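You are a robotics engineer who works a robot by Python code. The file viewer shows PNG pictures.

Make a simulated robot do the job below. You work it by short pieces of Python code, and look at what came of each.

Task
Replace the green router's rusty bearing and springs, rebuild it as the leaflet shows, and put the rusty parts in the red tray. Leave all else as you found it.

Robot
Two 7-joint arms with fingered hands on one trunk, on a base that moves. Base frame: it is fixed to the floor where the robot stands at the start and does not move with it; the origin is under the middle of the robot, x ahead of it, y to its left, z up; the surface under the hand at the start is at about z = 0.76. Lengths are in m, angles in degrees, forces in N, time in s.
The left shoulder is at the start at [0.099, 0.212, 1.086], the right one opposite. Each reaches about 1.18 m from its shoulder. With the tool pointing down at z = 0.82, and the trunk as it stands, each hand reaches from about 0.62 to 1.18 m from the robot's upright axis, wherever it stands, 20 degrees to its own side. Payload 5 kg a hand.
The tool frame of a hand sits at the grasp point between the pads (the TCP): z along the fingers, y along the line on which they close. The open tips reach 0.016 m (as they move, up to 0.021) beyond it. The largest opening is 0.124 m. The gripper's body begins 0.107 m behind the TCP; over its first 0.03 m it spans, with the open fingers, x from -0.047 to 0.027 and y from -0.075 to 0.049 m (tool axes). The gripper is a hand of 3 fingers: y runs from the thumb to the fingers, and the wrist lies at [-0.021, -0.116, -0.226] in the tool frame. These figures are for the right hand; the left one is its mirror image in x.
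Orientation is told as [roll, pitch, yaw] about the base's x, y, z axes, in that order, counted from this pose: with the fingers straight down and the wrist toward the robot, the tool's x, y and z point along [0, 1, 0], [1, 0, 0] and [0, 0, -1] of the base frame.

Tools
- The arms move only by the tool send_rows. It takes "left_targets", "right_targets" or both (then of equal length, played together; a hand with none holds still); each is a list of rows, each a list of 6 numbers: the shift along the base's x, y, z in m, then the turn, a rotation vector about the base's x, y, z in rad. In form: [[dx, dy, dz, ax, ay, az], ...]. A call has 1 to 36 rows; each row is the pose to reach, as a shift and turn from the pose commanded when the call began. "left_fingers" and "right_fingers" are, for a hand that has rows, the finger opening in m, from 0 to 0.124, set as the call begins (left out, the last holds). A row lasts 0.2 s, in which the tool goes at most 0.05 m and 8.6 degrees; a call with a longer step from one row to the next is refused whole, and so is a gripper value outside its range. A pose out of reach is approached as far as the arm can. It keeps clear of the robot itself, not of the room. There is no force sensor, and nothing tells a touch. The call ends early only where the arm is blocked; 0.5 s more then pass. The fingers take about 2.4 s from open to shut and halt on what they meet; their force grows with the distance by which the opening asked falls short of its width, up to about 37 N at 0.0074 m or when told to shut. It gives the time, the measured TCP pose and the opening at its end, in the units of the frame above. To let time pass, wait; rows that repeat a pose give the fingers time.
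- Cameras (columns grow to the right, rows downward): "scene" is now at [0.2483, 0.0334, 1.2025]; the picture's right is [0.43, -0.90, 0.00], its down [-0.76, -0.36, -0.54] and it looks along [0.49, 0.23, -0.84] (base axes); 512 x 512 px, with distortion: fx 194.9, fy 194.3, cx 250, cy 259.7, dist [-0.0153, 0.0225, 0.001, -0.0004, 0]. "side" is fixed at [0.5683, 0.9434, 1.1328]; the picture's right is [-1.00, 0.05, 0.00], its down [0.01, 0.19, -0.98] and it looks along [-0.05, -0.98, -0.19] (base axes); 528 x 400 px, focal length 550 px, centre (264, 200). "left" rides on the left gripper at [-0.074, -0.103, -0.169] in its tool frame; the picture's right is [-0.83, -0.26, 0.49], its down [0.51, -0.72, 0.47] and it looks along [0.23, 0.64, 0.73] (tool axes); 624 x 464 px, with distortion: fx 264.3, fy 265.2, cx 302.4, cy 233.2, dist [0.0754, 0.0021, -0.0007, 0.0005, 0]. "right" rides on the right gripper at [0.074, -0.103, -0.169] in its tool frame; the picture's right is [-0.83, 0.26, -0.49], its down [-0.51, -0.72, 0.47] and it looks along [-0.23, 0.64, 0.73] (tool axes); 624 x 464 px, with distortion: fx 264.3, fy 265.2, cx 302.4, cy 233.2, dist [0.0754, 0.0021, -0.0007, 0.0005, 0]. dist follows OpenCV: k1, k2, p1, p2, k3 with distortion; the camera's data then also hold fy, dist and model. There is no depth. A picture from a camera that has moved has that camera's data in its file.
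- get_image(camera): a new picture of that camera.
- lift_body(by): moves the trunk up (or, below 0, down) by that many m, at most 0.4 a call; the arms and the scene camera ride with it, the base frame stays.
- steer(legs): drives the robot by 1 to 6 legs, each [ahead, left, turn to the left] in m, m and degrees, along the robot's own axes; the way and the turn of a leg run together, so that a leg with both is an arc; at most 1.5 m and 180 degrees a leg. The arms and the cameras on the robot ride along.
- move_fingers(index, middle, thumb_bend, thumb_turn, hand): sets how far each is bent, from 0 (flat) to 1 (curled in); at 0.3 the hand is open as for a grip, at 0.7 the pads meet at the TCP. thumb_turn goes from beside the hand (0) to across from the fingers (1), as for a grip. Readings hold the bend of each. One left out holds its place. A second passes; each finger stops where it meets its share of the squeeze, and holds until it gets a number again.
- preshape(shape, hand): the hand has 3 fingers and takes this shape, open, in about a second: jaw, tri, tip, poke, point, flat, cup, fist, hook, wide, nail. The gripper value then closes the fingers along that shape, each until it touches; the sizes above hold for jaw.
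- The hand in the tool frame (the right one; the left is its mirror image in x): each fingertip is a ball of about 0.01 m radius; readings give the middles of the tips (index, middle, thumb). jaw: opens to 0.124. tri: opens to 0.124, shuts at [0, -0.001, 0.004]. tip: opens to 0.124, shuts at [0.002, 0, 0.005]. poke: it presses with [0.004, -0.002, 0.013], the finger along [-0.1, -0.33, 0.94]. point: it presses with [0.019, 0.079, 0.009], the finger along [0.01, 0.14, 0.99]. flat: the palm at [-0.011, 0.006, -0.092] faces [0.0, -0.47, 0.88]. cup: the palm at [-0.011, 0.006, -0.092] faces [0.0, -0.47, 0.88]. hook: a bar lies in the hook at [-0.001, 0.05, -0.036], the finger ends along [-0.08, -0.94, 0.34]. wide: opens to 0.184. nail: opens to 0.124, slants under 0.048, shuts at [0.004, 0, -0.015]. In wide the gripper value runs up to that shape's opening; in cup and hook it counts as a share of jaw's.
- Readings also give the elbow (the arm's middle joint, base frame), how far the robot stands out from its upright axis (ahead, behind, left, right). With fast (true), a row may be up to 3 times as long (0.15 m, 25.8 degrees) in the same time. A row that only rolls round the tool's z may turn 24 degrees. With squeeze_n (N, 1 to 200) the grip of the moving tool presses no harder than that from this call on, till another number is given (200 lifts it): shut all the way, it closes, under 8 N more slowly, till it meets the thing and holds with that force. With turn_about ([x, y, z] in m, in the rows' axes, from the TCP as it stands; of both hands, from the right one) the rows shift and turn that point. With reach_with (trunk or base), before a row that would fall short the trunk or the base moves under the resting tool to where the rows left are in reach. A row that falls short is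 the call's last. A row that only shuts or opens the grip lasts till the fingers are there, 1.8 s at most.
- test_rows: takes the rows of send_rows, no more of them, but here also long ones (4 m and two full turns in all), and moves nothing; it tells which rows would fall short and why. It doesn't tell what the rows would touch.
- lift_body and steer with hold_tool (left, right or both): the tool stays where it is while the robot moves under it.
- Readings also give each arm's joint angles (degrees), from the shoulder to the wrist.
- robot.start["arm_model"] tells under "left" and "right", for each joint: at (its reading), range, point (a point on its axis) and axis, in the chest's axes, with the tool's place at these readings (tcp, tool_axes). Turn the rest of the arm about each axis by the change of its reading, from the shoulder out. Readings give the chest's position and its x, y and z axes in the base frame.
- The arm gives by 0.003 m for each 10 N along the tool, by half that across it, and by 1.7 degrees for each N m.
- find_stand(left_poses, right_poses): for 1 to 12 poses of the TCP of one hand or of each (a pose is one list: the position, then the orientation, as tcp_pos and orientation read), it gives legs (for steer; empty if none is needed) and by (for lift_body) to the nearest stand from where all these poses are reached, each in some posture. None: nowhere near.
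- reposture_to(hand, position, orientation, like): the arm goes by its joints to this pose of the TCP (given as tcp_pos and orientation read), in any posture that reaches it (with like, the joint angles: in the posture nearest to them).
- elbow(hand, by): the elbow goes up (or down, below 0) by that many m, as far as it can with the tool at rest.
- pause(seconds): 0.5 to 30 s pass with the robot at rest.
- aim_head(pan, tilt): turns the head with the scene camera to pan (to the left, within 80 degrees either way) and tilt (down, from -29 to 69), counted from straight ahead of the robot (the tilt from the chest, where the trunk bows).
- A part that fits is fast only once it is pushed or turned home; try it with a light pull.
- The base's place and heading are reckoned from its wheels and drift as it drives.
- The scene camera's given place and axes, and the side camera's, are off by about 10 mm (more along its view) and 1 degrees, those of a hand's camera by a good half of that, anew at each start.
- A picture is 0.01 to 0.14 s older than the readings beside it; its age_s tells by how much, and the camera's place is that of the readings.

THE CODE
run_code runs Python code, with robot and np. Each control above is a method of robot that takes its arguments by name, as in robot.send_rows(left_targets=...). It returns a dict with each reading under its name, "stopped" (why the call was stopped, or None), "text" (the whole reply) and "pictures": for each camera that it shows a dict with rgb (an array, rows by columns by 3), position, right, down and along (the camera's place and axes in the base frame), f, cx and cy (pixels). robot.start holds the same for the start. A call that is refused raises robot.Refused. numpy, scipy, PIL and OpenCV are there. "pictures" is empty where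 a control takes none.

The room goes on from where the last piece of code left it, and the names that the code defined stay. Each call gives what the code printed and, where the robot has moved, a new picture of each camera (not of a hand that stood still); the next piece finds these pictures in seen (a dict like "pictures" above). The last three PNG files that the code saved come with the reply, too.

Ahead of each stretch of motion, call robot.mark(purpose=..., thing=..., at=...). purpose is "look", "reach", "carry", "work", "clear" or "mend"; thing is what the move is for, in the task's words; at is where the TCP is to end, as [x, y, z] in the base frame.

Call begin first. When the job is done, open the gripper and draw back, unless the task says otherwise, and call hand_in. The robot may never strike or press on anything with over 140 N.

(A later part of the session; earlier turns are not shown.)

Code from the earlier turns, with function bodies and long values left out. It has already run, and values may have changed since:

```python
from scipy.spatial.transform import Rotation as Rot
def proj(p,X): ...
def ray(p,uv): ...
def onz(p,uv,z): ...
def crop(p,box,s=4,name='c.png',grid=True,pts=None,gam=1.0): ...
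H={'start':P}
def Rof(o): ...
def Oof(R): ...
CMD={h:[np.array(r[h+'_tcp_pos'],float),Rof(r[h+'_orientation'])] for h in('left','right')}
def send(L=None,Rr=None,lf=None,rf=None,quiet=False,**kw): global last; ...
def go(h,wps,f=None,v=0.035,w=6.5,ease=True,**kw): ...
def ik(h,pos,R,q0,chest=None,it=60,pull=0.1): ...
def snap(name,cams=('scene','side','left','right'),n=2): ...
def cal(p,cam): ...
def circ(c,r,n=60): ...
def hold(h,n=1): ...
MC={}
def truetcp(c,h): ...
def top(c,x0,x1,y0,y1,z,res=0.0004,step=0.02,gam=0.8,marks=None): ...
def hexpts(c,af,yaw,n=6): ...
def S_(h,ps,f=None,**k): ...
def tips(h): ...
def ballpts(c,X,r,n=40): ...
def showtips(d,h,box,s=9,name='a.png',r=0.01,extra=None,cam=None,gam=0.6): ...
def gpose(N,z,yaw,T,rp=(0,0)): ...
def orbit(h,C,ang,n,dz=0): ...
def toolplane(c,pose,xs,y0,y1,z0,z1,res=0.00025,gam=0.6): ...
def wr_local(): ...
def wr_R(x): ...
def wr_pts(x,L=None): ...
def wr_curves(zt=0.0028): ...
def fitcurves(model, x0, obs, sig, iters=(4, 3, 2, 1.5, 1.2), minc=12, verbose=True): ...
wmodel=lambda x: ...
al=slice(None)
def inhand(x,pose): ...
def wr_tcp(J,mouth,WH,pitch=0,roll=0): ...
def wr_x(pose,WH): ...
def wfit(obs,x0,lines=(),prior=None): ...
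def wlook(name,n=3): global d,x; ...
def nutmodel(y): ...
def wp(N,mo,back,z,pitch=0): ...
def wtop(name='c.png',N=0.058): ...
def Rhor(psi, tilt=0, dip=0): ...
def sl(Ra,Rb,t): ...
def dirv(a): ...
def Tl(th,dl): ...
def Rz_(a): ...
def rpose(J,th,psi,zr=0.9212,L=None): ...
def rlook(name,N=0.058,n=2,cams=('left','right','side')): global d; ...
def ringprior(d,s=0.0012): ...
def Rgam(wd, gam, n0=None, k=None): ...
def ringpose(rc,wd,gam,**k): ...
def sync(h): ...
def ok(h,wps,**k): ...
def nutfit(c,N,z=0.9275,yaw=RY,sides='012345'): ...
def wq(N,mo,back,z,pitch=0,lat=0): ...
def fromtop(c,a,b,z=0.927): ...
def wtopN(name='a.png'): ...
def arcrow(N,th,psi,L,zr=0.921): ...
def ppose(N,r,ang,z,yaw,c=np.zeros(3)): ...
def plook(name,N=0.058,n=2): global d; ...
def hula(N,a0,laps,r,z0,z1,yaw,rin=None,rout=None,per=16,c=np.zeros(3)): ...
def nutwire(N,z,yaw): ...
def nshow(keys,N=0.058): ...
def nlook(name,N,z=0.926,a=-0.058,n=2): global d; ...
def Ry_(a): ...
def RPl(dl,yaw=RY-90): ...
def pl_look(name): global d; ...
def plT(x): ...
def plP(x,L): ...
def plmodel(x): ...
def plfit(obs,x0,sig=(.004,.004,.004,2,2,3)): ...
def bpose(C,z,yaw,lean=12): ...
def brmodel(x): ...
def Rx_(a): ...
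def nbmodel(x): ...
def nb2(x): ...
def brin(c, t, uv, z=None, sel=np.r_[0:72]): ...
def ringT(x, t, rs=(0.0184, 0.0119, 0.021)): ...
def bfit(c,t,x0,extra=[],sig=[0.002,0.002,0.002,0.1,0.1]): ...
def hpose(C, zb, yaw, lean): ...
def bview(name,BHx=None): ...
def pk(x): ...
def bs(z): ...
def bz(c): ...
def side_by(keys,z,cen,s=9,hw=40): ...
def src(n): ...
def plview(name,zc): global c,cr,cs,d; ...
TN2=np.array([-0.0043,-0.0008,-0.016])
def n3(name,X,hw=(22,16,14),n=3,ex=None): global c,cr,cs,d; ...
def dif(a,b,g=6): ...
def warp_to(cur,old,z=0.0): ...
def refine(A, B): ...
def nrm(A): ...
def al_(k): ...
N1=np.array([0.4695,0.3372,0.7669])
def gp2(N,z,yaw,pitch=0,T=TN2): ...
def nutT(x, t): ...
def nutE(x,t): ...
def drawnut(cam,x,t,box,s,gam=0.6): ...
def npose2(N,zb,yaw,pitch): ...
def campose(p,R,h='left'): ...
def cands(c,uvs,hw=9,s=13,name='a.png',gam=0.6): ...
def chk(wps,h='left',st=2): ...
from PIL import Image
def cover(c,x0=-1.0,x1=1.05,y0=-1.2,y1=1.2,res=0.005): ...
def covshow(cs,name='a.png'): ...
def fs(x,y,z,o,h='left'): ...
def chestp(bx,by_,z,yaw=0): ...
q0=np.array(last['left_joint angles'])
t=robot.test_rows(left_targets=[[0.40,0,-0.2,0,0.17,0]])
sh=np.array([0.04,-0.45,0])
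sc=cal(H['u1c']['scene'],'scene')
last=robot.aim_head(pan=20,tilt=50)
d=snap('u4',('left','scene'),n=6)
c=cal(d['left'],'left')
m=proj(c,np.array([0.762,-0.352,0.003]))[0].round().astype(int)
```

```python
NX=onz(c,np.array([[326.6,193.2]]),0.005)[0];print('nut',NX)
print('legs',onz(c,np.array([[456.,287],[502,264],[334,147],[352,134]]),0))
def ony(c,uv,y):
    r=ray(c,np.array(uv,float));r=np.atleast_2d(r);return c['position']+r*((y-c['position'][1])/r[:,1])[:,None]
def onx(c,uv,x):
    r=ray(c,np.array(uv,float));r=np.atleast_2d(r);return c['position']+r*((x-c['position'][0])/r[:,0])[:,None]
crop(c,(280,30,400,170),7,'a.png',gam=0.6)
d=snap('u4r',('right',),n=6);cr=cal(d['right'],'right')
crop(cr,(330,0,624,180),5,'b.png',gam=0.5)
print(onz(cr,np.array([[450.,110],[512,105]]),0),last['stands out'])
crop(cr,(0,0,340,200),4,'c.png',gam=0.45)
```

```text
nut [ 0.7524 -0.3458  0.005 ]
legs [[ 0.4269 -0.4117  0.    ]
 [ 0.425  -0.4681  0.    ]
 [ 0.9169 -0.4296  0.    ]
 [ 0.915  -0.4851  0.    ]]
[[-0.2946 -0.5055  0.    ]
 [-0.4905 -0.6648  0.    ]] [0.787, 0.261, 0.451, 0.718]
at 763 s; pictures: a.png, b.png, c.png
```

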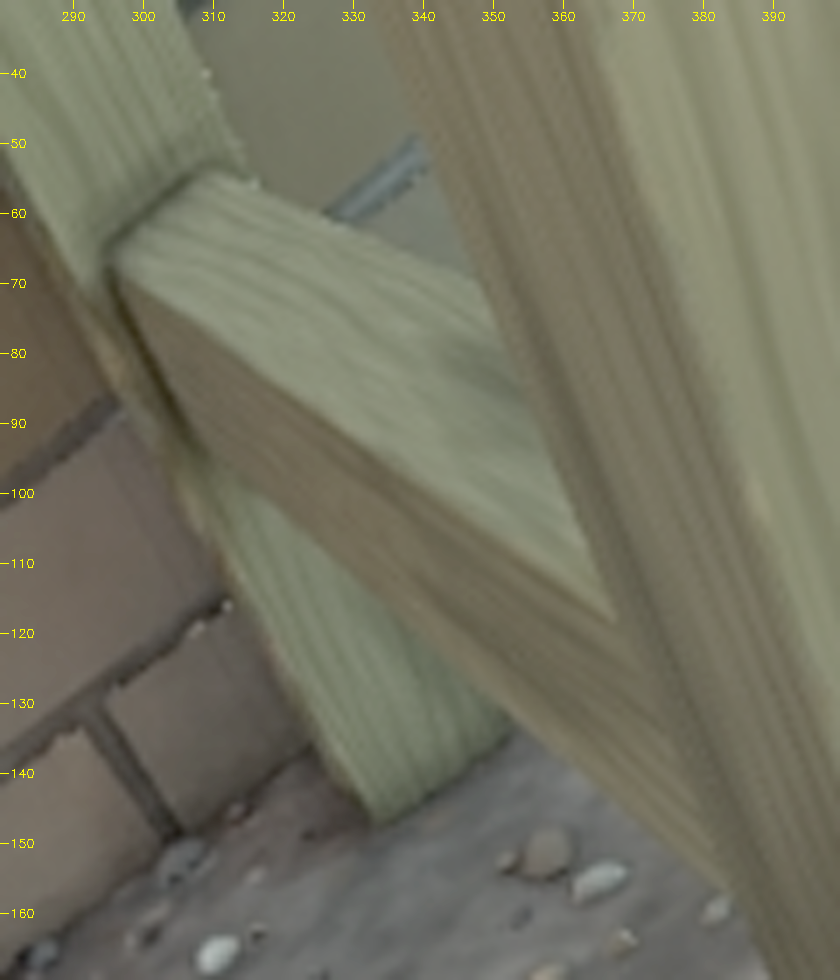

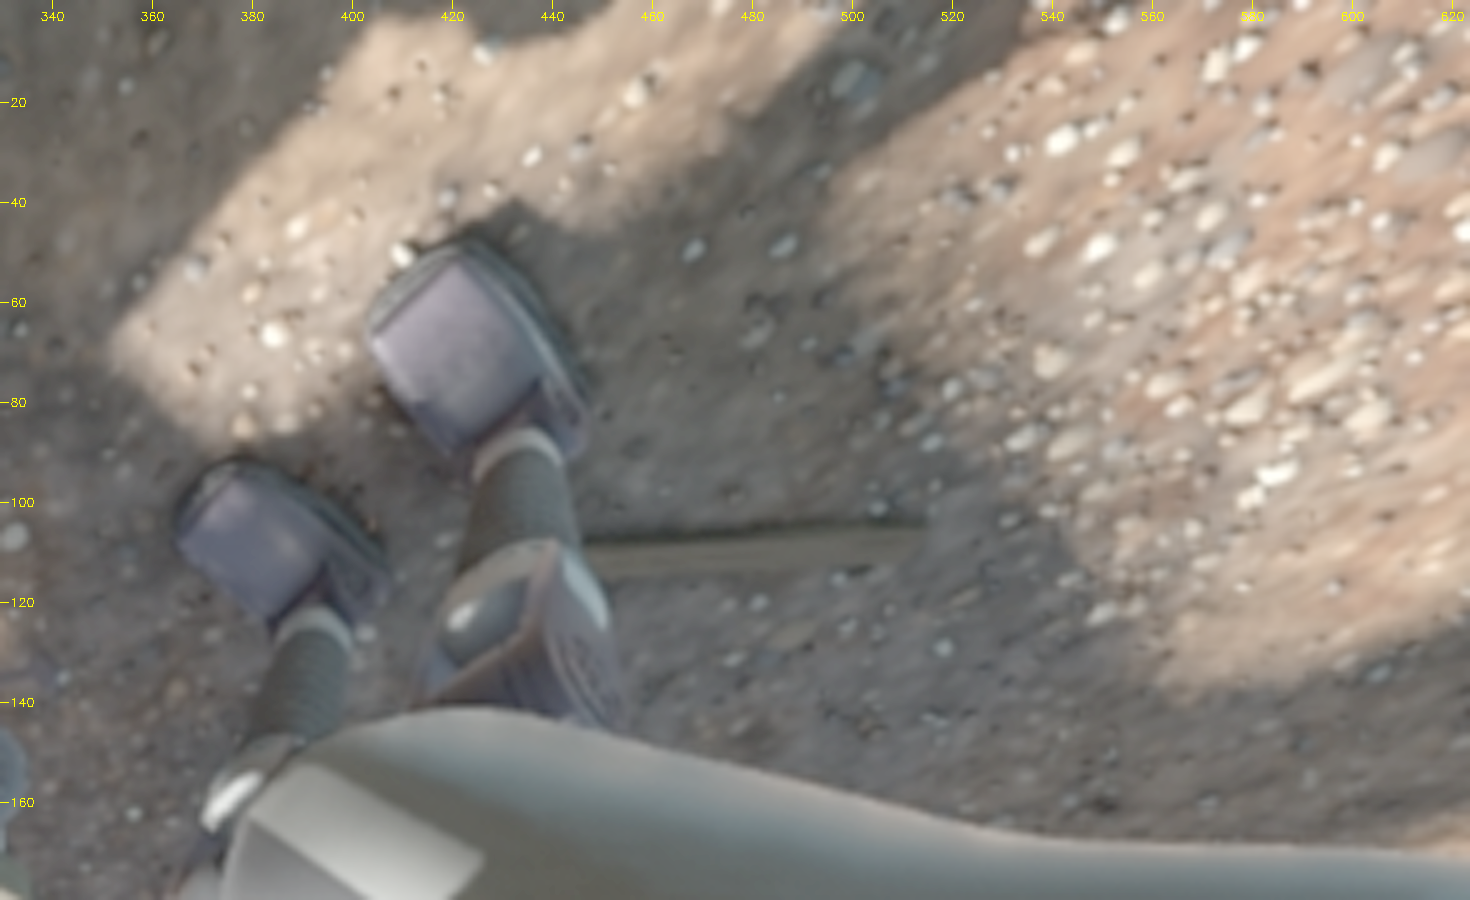

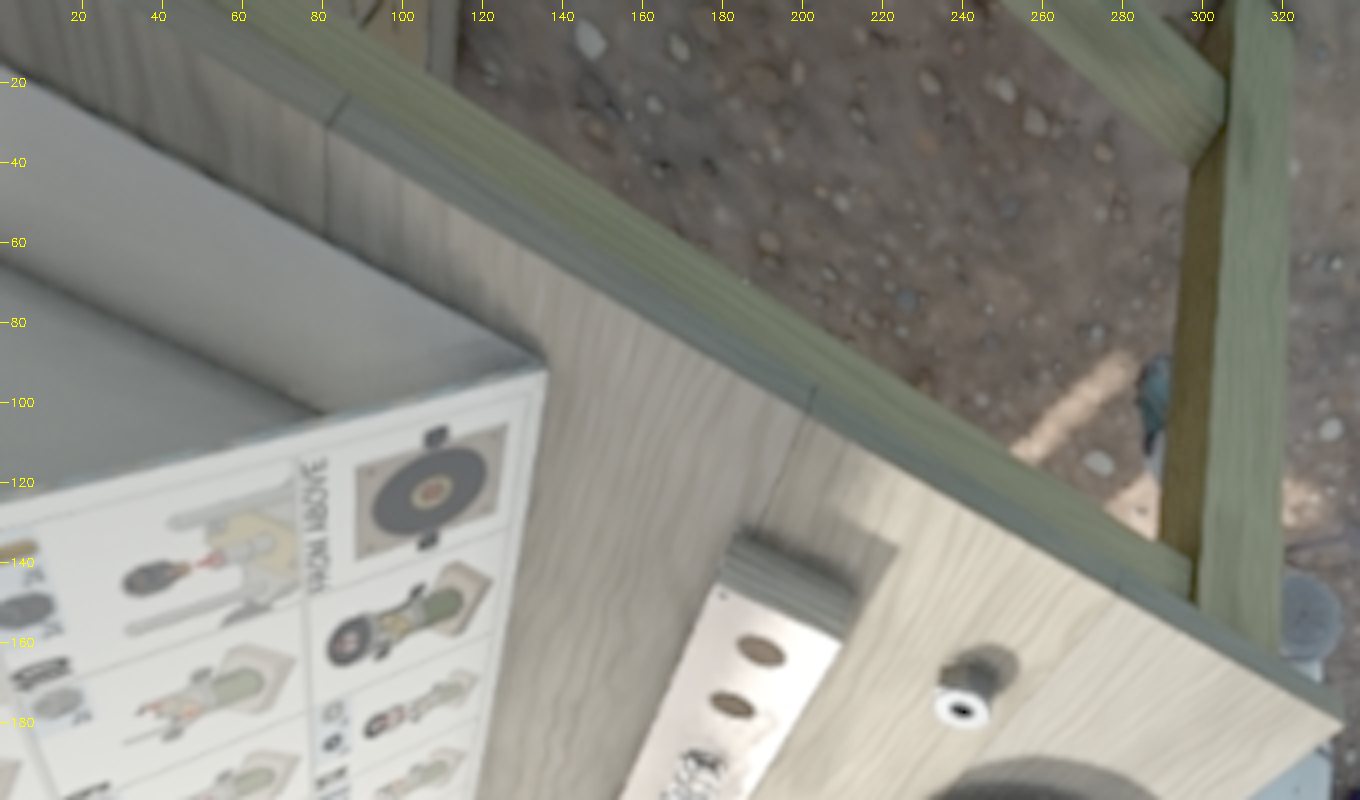

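```python
print(onx(c,[[295.5,66],[307.5,95]],0.917))
robot.mark(purpose='mend',thing='dropped stud nut',at=[0.7524,-0.3458,0.0])
last=robot.lift_body(by=-0.24,hold_tool='both')
print(last['stopped'],{k:last[k] for k in('chest position','chest axes','stands out','left_tcp_pos','left_elbow','left_joint angles','right_tcp_pos','right_joint angles','trunk travel left (down, up)')})
print(chestp(-0.0517,-0.4485,last['chest position'][2]))
sync('left');sync('right')
wp=[(np.array([0.58,-0.29,0.11]),Rof([0,-3,-22]))]
chk(wp,st=2);print(ok('left',wp))
```

```text
[[ 0.917  -0.4404  0.2073]
 [ 0.917  -0.4339  0.1461]]
None {'chest position': [0.0525, -0.4476, 1.01], 'chest axes': [[0.7592, -0.0026, -0.6508], [0.0034, 1.0, 0.0], [0.6508, -0.0022, 0.7592]], 'stands out': [0.787, 0.305, 0.627, 0.716], 'left_tcp_pos': [0.395, -0.2779, 0.2], 'left_elbow': [0.2584, 0.084, 0.6984], 'left_joint angles': [75.3, 46.3, -114.2, 104.5, -33.2, -65.3, 119.2], 'right_tcp_pos': [0.5917, -0.6815, 1.0944], 'right_joint angles': [109.2, 61.8, -35.5, 100.5, -38.3, 97.1, -31.5], 'trunk travel left (down, up)': [-0.188, 0.376]}
(array([ 0.0422, -0.4485,  1.01  ]), array([[ 0.7667,  0.    ,  0.642 ],
       [ 0.    ,  1.    ,  0.    ],
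       [-0.642 ,  0.    ,  0.7667]]))
[ 0.44 -0.28  0.18] 0.0 40 elbow [0.26 0.08 0.69] wrist [ 0.3  -0.24  0.38]
[ 0.53 -0.29  0.13] 0.0 44 elbow [0.29 0.04 0.68] wrist [ 0.41 -0.23  0.35]
[ 0.58 -0.29  0.11] 0.0 46 elbow [0.31 0.01 0.67] wrist [ 0.47 -0.22  0.33]
True
at 767 s; pictures: scene, side
```

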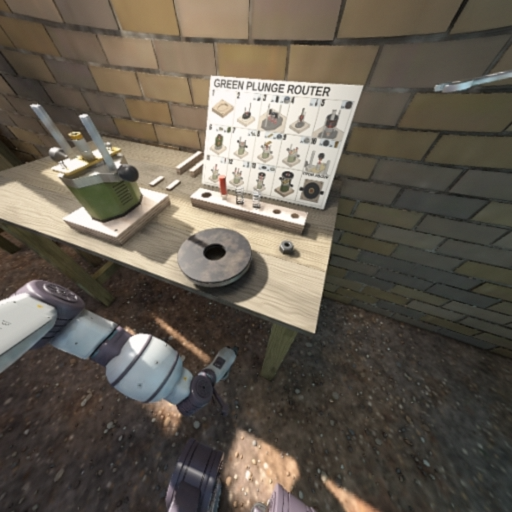

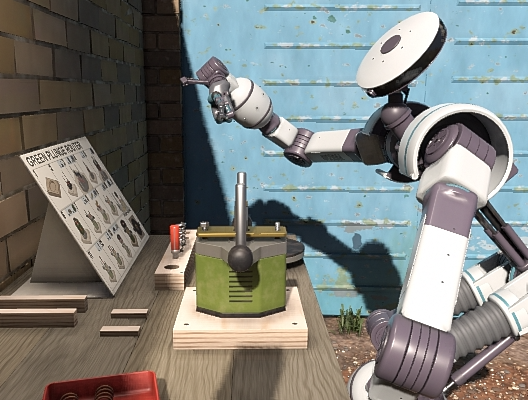

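```python
last=robot.elbow(hand='left',by=-0.10);print(last['stopped'],last['left_elbow'],last['left_joint angles'])
sync('left')
wp=[(np.array([0.56,-0.28,0.12]),Rof([0,-3,-20]))]
chk(wp,st=3)
if ok('left',wp):
    go('left',wp,v=0.03,w=5);print(last['left_elbow'])
    if last['left_elbow'][0]<0.33:
        last=robot.lift_body(by=-0.17,hold_tool='both')
        print(last['stopped'],{k:last[k] for k in('chest position','chest axes','stands out','left_tcp_pos','left_elbow','left_joint angles','right_tcp_pos','right_joint angles','trunk travel left (down, up)')})
        sync('left');sync('right')
d=snap('u5',('left',),n=6);c=cal(d['left'],'left');d['leftc']=c
m=proj(c,NX)[0].round().astype(int);print(m)
crop(c,(m[0]-20,m[1]-16,m[0]+20,m[1]+16),24,'a.png',gam=0.5)
```

```text
None [-0.0728, -0.0039, 0.6018] [17.1, 31.3, -32.1, 104.7, -32.6, -34.8, 63.2]
[ 0.48 -0.28  0.16] 0.0 51 elbow [0.04 0.01 0.59] wrist [ 0.35 -0.23  0.37]
[ 0.56 -0.28  0.12] 0.0 57 elbow [0.16 0.   0.59] wrist [ 0.45 -0.22  0.34]
t 772.1 stopped None
left [0.5611, -0.2826, 0.12] [0.2, -3.3, -20.1] w 0.0217 err mm [ 1.1 -2.6  0. ] deg [ 0.1 -0.4 -0.1] 
   tips [[-0.0054, 0.0214, -0.013], [0.0118, -0.0039, -0.0565], [-0.0031, -0.0222, -0.0158]] q [50.2, 33.6, -55.0, 78.1, -1.8, -24.2, 46.6]
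[0.1595, 0.003, 0.5898]
None {'chest position': [0.1035, -0.4487, 0.8385], 'chest axes': [[0.673, -0.0023, -0.7396], [0.0034, 1.0, 0.0], [0.7396, -0.0025, 0.673]], 'stands out': [0.787, 0.297, 0.638, 0.687], 'left_tcp_pos': [0.5608, -0.2823, 0.1203], 'left_elbow': [0.1658, 0.0927, 0.4807], 'left_joint angles': [51.8, 47.1, -50.6, 110.0, 3.5, -42.8, 46.3], 'right_tcp_pos': [0.5924, -0.6816, 1.0946], 'right_joint angles': [133.9, 55.5, -32.5, 94.2, -32.8, 103.6, -13.8], 'trunk travel left (down, up)': [-0.018, 0.546]}
[297 211]
at 775 s; pictures: scene, left, side, a.png
```

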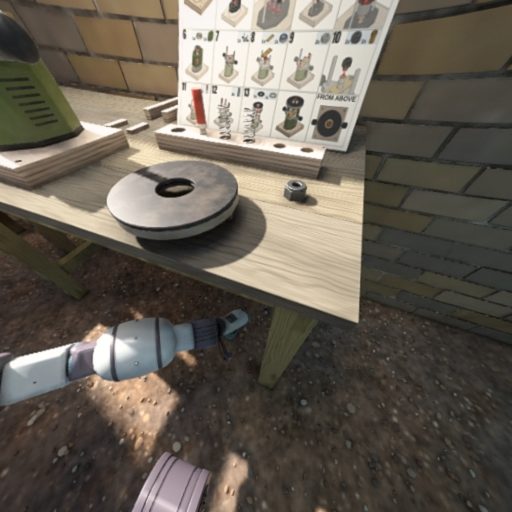

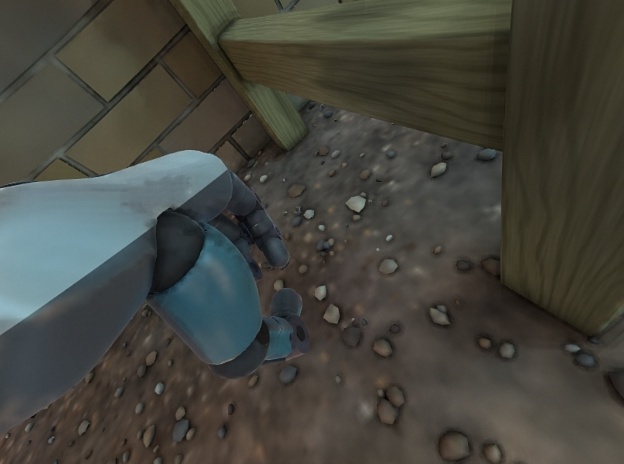

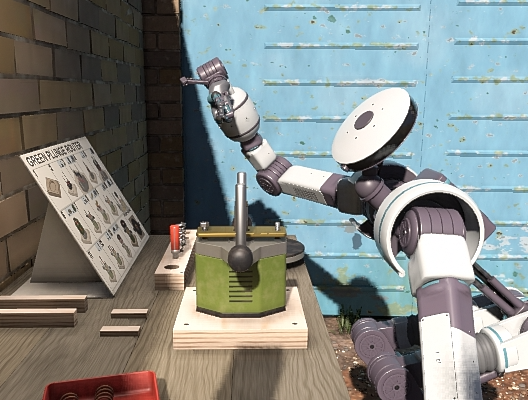

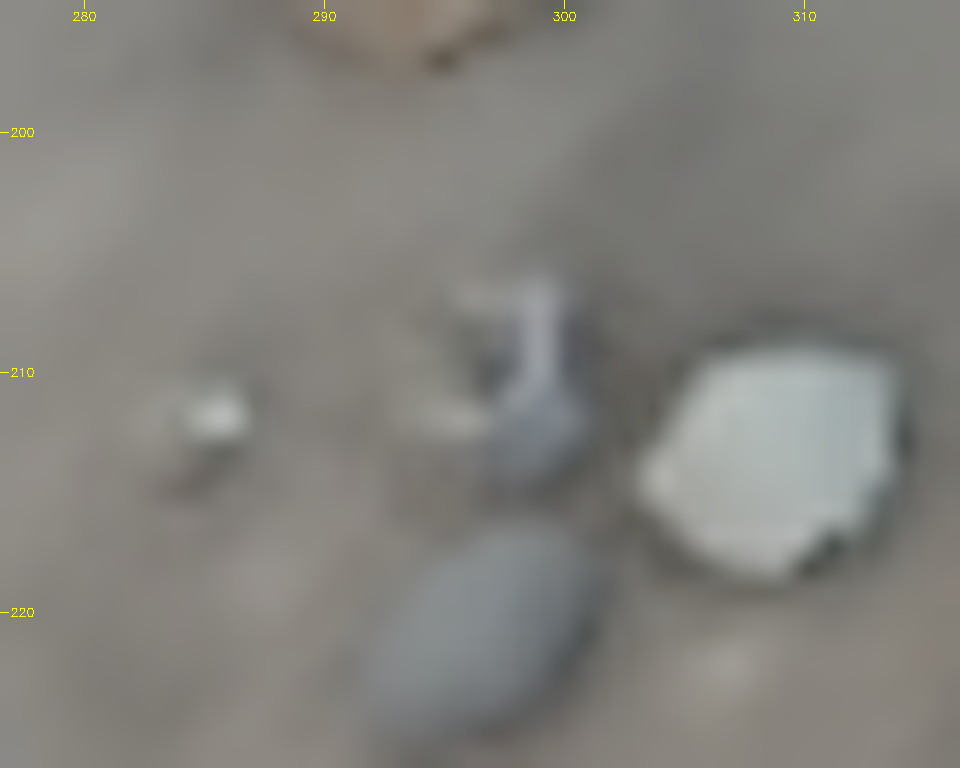

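```python
NX=onz(c,np.array([[297.3,210.3]]),0.005)[0];print(NX,TN2)
Rh=Rof([0,0,-35]);ph=NX-Rh@np.array([-0.02,0.0,0.020]);print(ph,proj(campose(ph,Rh),NX))
wp=[(np.array([0.68,-0.31,0.07]),Rof([0,0,-30])),(ph,Rh,0.02)]
chk(wp,st=3)
if ok('left',wp+[gp2(NX,0.011,-15),gp2(NX,0.011,-72)]):
    go('left',wp,v=0.03,w=5);print(last['left_elbow'],last['chest position'])
    d=snap('u6',('left',),n=8);c=cal(d['left'],'left');d['leftc']=c
    m=proj(c,NX)[0].round().astype(int);print(m)
    a=crop(c,(m[0]-20,m[1]-20,m[0]+20,m[1]+20),18,None,gam=0.5)
    b=top(c,NX[0]-0.018,NX[0]+0.018,NX[1]-0.018,NX[1]+0.018,0.0065,res=0.00005,step=0.005,gam=0.5)
    Image.fromarray(np.hstack([a[:718,:718],b[:718,:718]])).save('a.png')
```

```text
[ 0.754  -0.3471  0.005 ] [-0.0043 -0.0008 -0.016 ]
[ 0.7655 -0.3307  0.025 ] [[319.7138 282.3408]]
[ 0.58 -0.29  0.11] 0.0 36 elbow [0.18 0.09 0.48] wrist [ 0.47 -0.22  0.33]
[ 0.69 -0.31  0.07] 0.0 57 elbow [0.3  0.04 0.47] wrist [ 0.6  -0.23  0.29]
[ 0.73 -0.32  0.04] 0.0 57 elbow [0.34 0.   0.48] wrist [ 0.65 -0.24  0.27]
[ 0.77 -0.33  0.03] 0.0 54 elbow [ 0.38 -0.02  0.48] wrist [ 0.68 -0.25  0.25]
t 778.0 stopped None
left [0.7644, -0.3308, 0.0236] [0.0, 0.5, -34.9] w 0.0217 err mm [-1.1 -0.1 -1.4] deg [0.3 0.4 0.1] 
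   tips [[-0.0054, 0.0214, -0.013], [0.0118, -0.0039, -0.0565], [-0.0031, -0.0222, -0.0158]] q [82.7, 30.1, -71.6, 67.0, 43.5, -25.6, 9.3]
[0.3765, -0.0259, 0.4787] [0.1033, -0.4486, 0.8384]
[318 282]
at 778 s; pictures: scene, left, side, a.png
```

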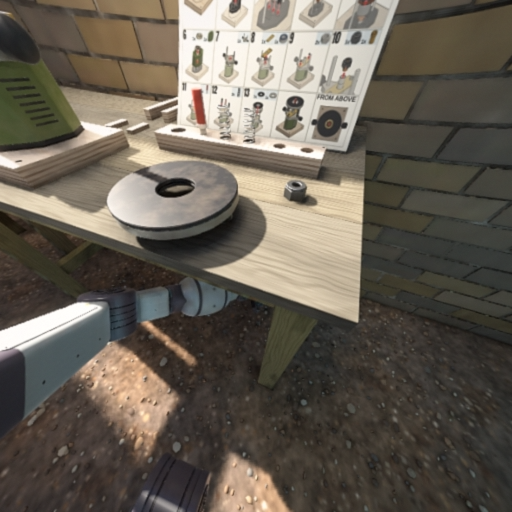

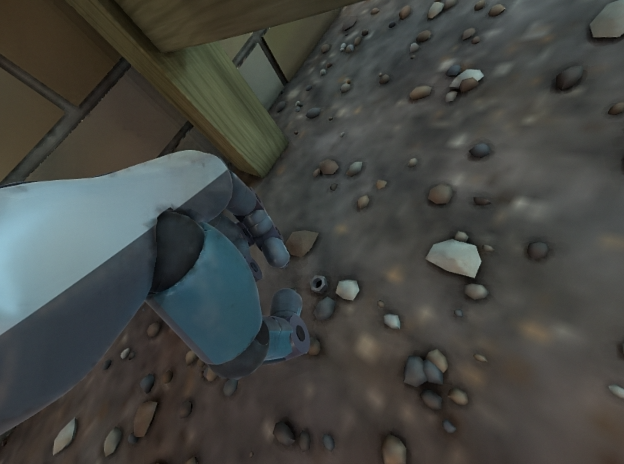

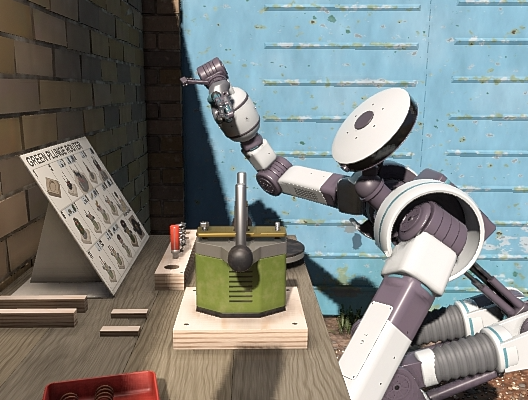

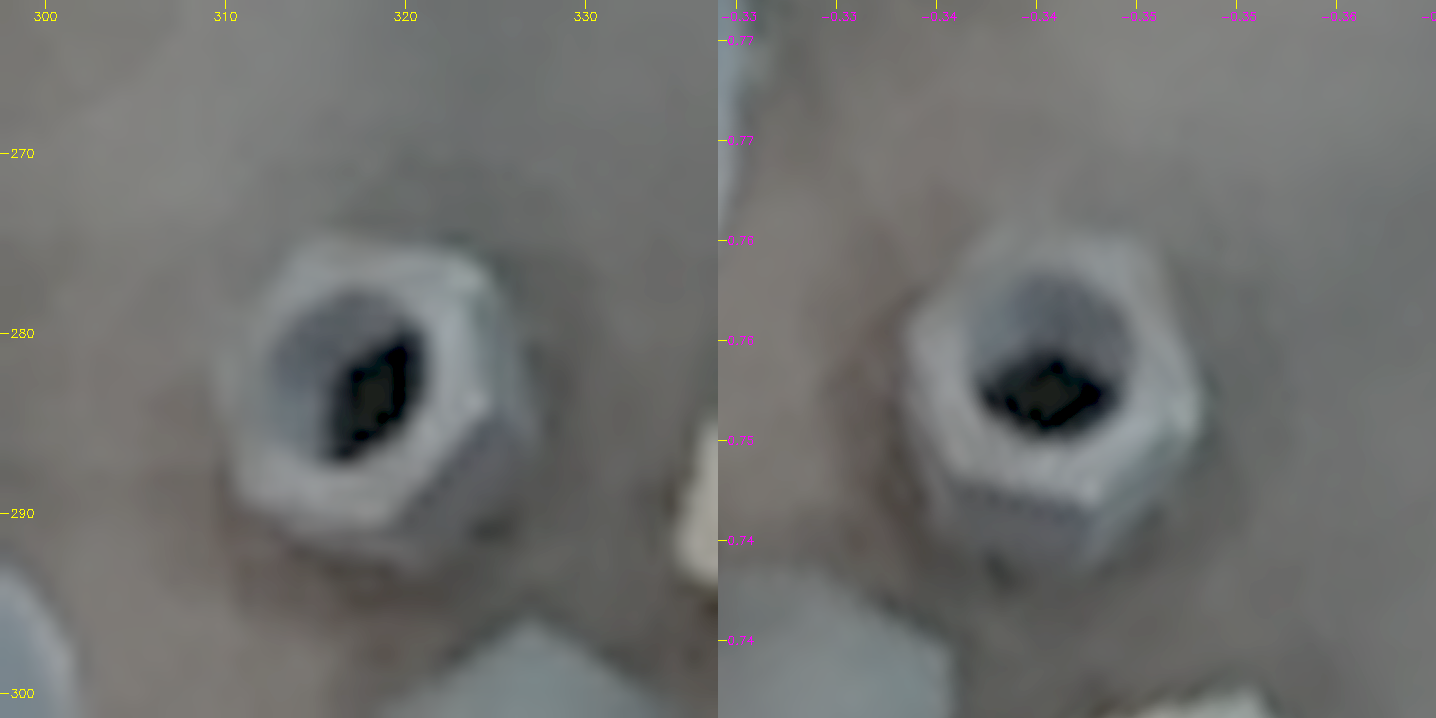

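```python
N3=np.array([0.7538,-0.3448,0.0065])
y=fitcurves(nutmodel,np.r_[N3,17],[(c,k,al) for k in '012345'],[.001,.001,.0001,4],iters=(1.5,1.2),minc=6);print(y)
b=top(c,N3[0]-0.014,N3[0]+0.014,N3[1]-0.014,N3[1]+0.014,0.0065,res=0.00004,step=0.005,gam=0.5,marks=np.vstack([hexpts(y[:3],0.013,y[3],3),circ(y[:3],0.004,16)]))
Image.fromarray(b).save('a.png')
for k in('t1','t12'):
    pp,R=H[k]['leftt'];print(k,pp,Oof(R))
print(N1)
```

```text
fit n [6, 6, 6, 6, 6, 2] med px 0.15
[ 0.7539 -0.3457  0.0065 17.3126]
t1 [0.4773 0.2678 0.7547] [ -0.0609   0.0288 -67.7828]
t12 [0.4735 0.3367 0.7568] [  0.1366  -1.7588 -72.8093]
[0.4695 0.3372 0.7669]
at 778 s; pictures: a.png
```

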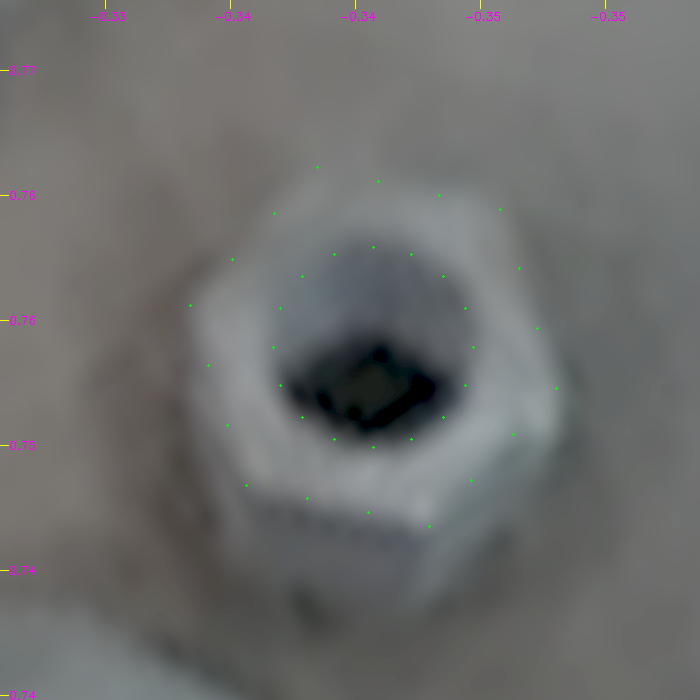

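```python
N3=np.array([0.7539,-0.3457,0.0065])
pn,Rn=gp2(N3,0.0111,-66,-2);print(pn)
robot.mark(purpose='mend',thing='dropped stud nut',at=[float(v) for v in pn])
wp=[(pn+[0,0,0.016],Rof([0,0,-58])@Rx_(-1.5)),(pn+[0,0,0.008],Rn,0.004)]
chk(wp,st=3)
go('left',wp,f=0.024,v=0.02,w=5,squeeze_n=12);print(last['left_elbow'])
def flook(name,N,yawn,n=8):
    global d,c,pp,R
    d=snap(name,('left',),n);c=cal(d['left'],'left');d['leftc']=c;pp,R=truetcp(c,'left');d['leftt']=(pp,R)
    a=top(c,N[0]-0.016,N[0]+0.016,N[1]-0.016,N[1]+0.016,N[2],res=0.00005,step=0.005,gam=0.5,marks=np.vstack([hexpts(N,0.013,yawn,3),circ(N,0.004,16)]))
    b=showtips(d,'left',(255,240,335,320),8,None,r=0.008,extra=nutwire(N,N[2]-0.0065,yawn),gam=0.5)
    Image.fromarray(np.hstack([a[:638,:638],b[:638,:638]])).save('a.png');print('tcp',pp,'dev',((pp-CMD['left'][0])*1e3).round(1),'nut in tool',R.T@(N-pp))
flook('u7',N3,17.3)
```

```text
[ 0.7584 -0.3452 -0.0049]
[ 0.76 -0.33  0.02] 0.0 53 elbow [ 0.38 -0.02  0.48] wrist [ 0.69 -0.24  0.25]
[ 0.76 -0.35  0.01] 0.0 51 elbow [ 0.41 -0.04  0.5 ] wrist [ 0.71 -0.23  0.23]
[ 0.76 -0.35  0.  ] 0.0 49 elbow [ 0.41 -0.06  0.48] wrist [ 0.73 -0.22  0.22]
t 780.2 stopped None
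left [0.7583, -0.3444, 0.0025] [0.0, -1.9, -65.7] w 0.0226 err mm [-0.1  0.8 -0.6] deg [0.1 0.  0.3] 
   tips [[-0.005, 0.0227, -0.0145], [0.0118, -0.0039, -0.0565], [-0.0031, -0.0222, -0.0158]] q [87.4, 25.7, -76.2, 52.8, 101.9, -30.1, -68.2]
[0.4123, -0.0599, 0.4855]
tcp [ 0.7571 -0.3484  0.0025] dev [-1.3 -3.3 -0.7] nut in tool [-0.0018 -0.0037 -0.0042]
at 780 s; pictures: scene, left, side, a.png
```

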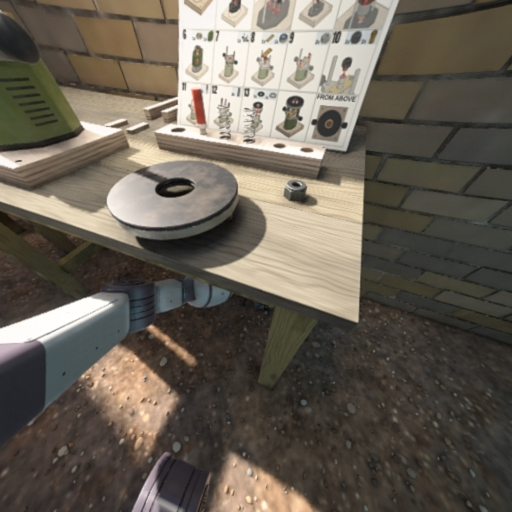

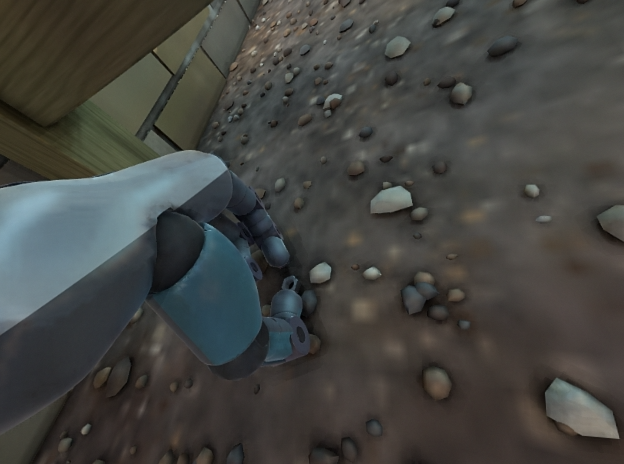

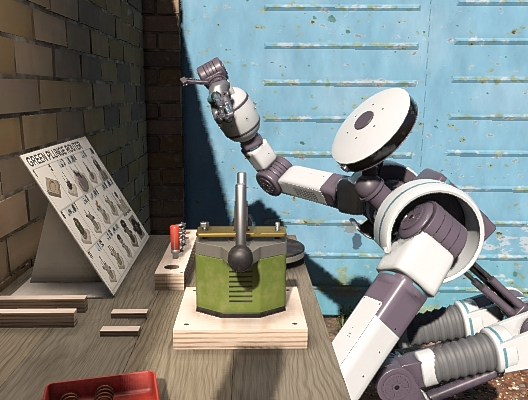

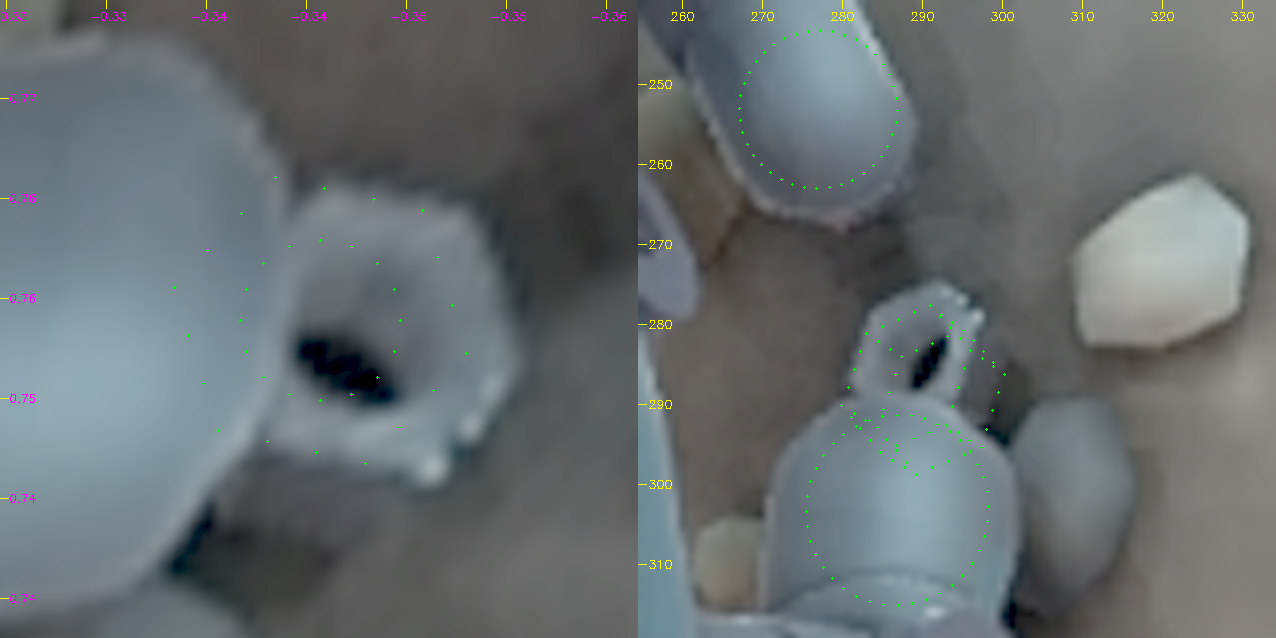

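```python
print(MC['left'])
def camk(k):
    r=H[k]['r'];c_=campose(np.array(r['left_tcp_pos']),Rof(r['left_orientation']));c_['rgb']=H[k]['left']['rgb'];return c_
c6,c7=camk('u6'),camk('u7')
p6=proj(H['u6']['leftc'],N3)[0];p7=proj(H['u7']['leftc'],np.array([0.7537,-0.3484,0.0065]))[0];print(p6,p7)
for z in(0.003,0.0045,0.0065,0.0085,0.0105):
    print(z,onz(c6,p6[None],z)[0],onz(c7,p7[None],z)[0])
print(H['u7']['left']['position'],c7['position'],H['u7']['leftc']['position'])
for k in('t12','t13'):
    r=H[k]['r'];print(k,r['left_tcp_pos'],H[k]['leftt'][0],truetcp(cal(H[k]['left'],'left'),'left')[0])
T=[crop(H[k]['left'],(265,250,315,305),11,None,gam=0.5) for k in('t12','u7','t1')]
Image.fromarray(np.hstack(T)).save('a.png')
```

```text
(array([-0.0788, -0.1089, -0.1714]), array([[-0.8331, -0.2674,  0.4842],
       [ 0.5059, -0.7223,  0.4715],
       [ 0.2237,  0.6378,  0.737 ]]))
[316.9086 282.5689] [288.6637 283.4515]
0.003 [ 0.7555 -0.3458  0.003 ] [ 0.7574 -0.3459  0.003 ]
0.0045 [ 0.7545 -0.3457  0.0045] [ 0.7564 -0.3453  0.0045]
0.0065 [ 0.7532 -0.3456  0.0065] [ 0.755  -0.3444  0.0065]
0.0085 [ 0.7519 -0.3455  0.0085] [ 0.7535 -0.3435  0.0085]
0.0105 [ 0.7506 -0.3453  0.0105] [ 0.7521 -0.3426  0.0105]
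[ 0.6454 -0.2781  0.1679] [ 0.6394 -0.2725  0.1702] [ 0.6382 -0.2762  0.1701]
t12 [0.474, 0.3368, 0.7572] [0.4735 0.3367 0.7568] [0.4737 0.3368 0.7567]
t13 [0.4761, 0.3383, 0.7545] [0.4759 0.3364 0.7543] [0.4754 0.3355 0.7548]
at 780 s; pictures: a.png
```

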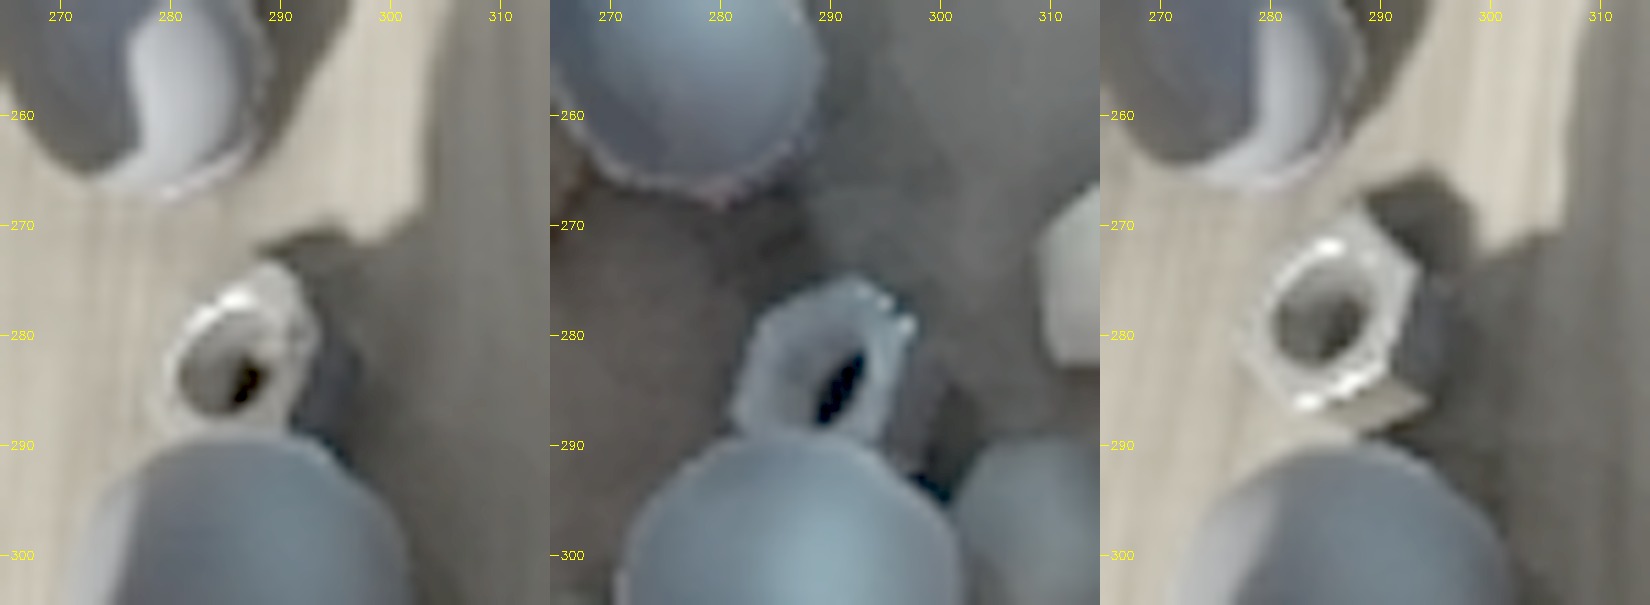

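```python
pn2=pn+[0.0013,0.0005,-0.0007]
send(L=[(pn2+[0,0,z],Rn) for z in(0.006,0.0035,0.0015,0.0,0.0)])
def flook(name,n=8,zt=None):
    global d,c
    d=snap(name,('left',),n);c=camk(name);d['leftc']=c;d['leftt']=(np.array(last['left_tcp_pos']),Rof(last['left_orientation']))
flook('u8')
def nutin(k,x,box=(268,256,312,300),s=14):
    cc=H[k]['leftc'];a,b=nutT(np.array(x),H[k]['leftt']);return crop(cc,box,s,None,gam=0.5,pts=proj(cc,a))
Image.fromarray(np.hstack([crop(c,(268,256,312,300),14,None,gam=0.5),nutin('u8',[-0.0045,-0.0012,-0.012,2,0,7])])).save('a.png')
```

```text
t 781.6 stopped None
left [0.7595, -0.3453, -0.0056] [0.0, -1.9, -65.7] w 0.0245 err mm [-0.2 -0.6 -0. ] deg [0.1 0.  0.3] 
   tips [[-0.0057, 0.0224, -0.0149], [0.0118, -0.0039, -0.0565], [-0.0031, -0.0233, -0.0169]] q [86.9, 24.5, -75.1, 50.5, 102.7, -30.7, -70.4]
at 782 s; pictures: scene, left, side, a.png
```

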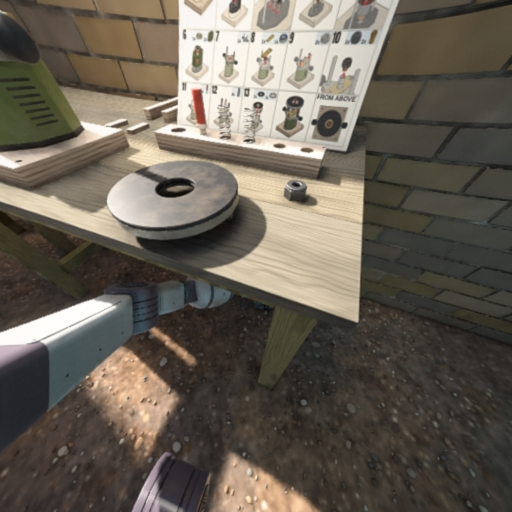

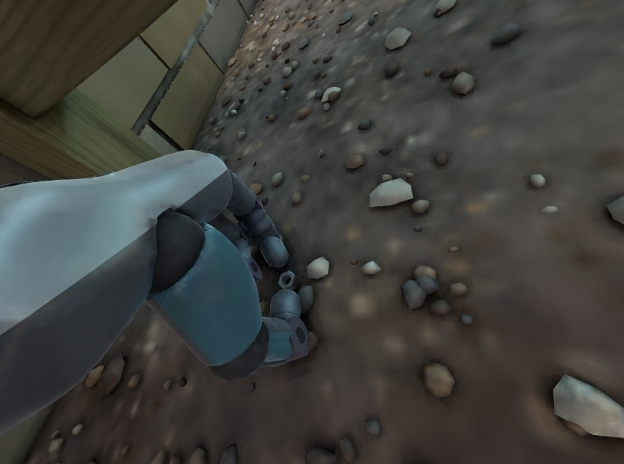

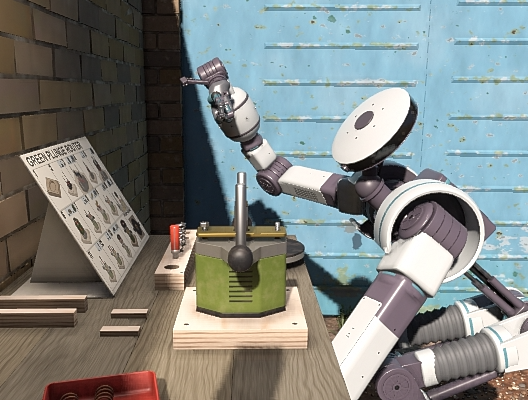

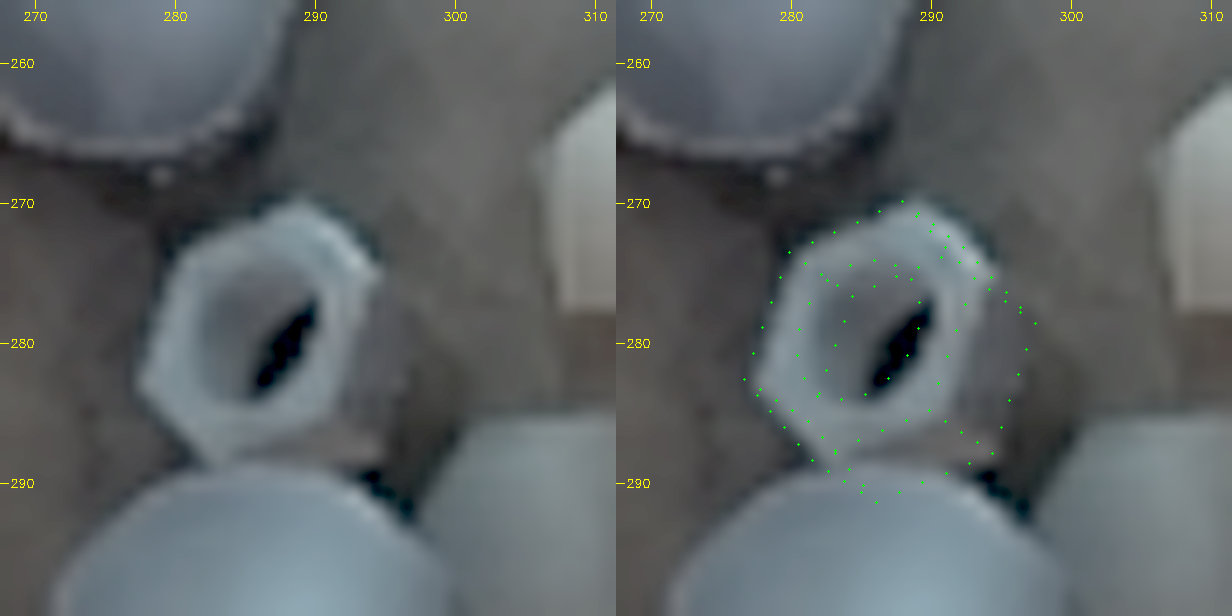

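```python
pn3=pn2+[-0.0001,-0.0001,-0.0017]
send(L=[(pn3,Rn)]*2)
send(L=hold('left',1),lf=0.0,squeeze_n=12)
send(L=hold('left',2))
flook('u9',4)
send(L=[(pn3+[0,0,z],Rn) for z in(0.003,0.009,0.017)])
flook('u10',6)
Image.fromarray(np.hstack([crop(H[k]['left'],(268,260,308,300),10,None,gam=0.5) for k in('u9','u10','t13','t15')])).save('a.png')
```

```text
t 782.2 stopped None
left [0.7597, -0.3454, -0.0059] [0.0, -1.9, -65.7] w 0.0246 err mm [ 0.1 -0.6  1.4] deg [0.1 0.  0.3] 
   tips [[-0.0057, 0.0224, -0.0149], [0.0118, -0.0039, -0.0565], [-0.0031, -0.0233, -0.0169]] q [86.8, 24.4, -75.0, 50.3, 102.8, -30.7, -70.6]
t 783.0 stopped None
left [0.7609, -0.346, -0.0052] [0.0, -1.9, -65.6] w 0.014 err mm [ 1.3 -1.2  2.1] deg [0.1 0.  0.4] 
   tips [[-0.006, 0.0149, -0.0139], [0.0118, -0.0039, -0.0565], [-0.0023, -0.0183, -0.0164]] q [86.9, 24.4, -75.0, 50.4, 102.7, -30.7, -70.4]
t 783.9 stopped None
left [0.7609, -0.3461, -0.0056] [0.0, -1.9, -65.7] w 0.0065 err mm [ 1.3 -1.3  1.7] deg [0.1 0.  0.3] 
   tips [[-0.0061, 0.011, -0.0156], [0.012, -0.0036, -0.0624], [-0.0021, -0.0154, -0.0164]] q [86.9, 24.4, -75.0, 50.3, 102.8, -30.7, -70.5]
t 784.9 stopped None
left [0.7586, -0.3446, 0.0082] [0.0, -1.9, -65.7] w 0.0032 err mm [-1.   0.2 -1.5] deg [0.1 0.  0.3] 
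   tips [[-0.0061, 0.0113, -0.0137], [0.0127, -0.0033, -0.0658], [-0.0029, -0.0163, -0.0156]] q [88.2, 26.4, -77.9, 54.0, 102.4, -29.4, -67.0]
at 785 s; pictures: scene, left, side, a.png
```

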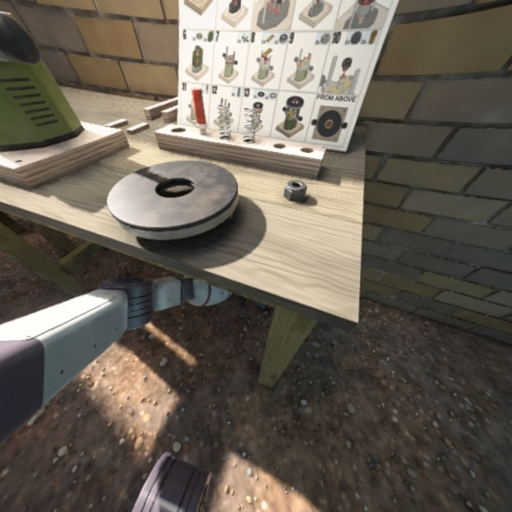

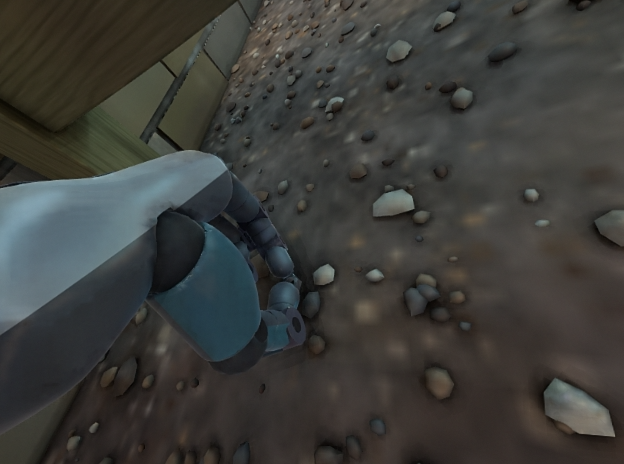

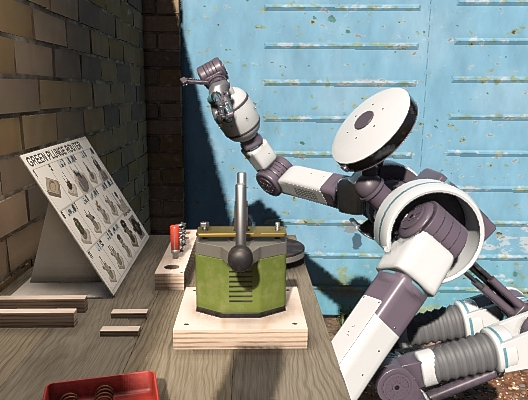

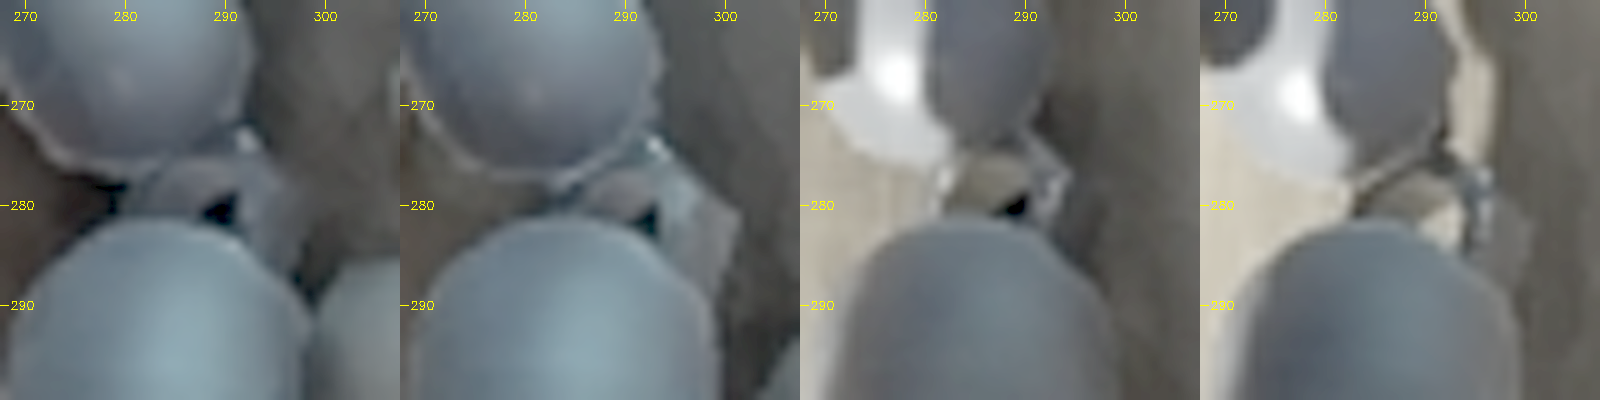

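```python
robot.mark(purpose='carry',thing='stud nut',at=[0.75,0.113,0.775])
wp=[(np.array([0.72,-0.32,0.018]),Rof([0,0,-62])),(np.array([0.50,-0.22,0.03]),Rof([0,0,-35]))]
if ok('left',wp):
    go('left',wp,v=0.03,w=5);print(last['left_elbow'])
    flook('u11',6)
    Image.fromarray(np.hstack([crop(H[k]['left'],(268,260,308,300),12,None,gam=0.5) for k in('u10','u11','t16')])).save('a.png')
```

```text
t 787.9 stopped None
left [0.5009, -0.2219, 0.0287] [-0.3, 0.2, -35.2] w 0.0001 err mm [ 0.9 -1.9 -1.3] deg [-0.1  0.3 -0.2] 
   tips [[-0.0076, 0.0049, -0.0158], [0.0119, -0.0018, -0.0703], [-0.0021, -0.0097, -0.0171]] q [49.4, 50.8, -53.3, 99.0, 19.1, -24.6, 22.5]
[0.1477, 0.1156, 0.5006]
at 788 s; pictures: scene, left, side, a.png
```

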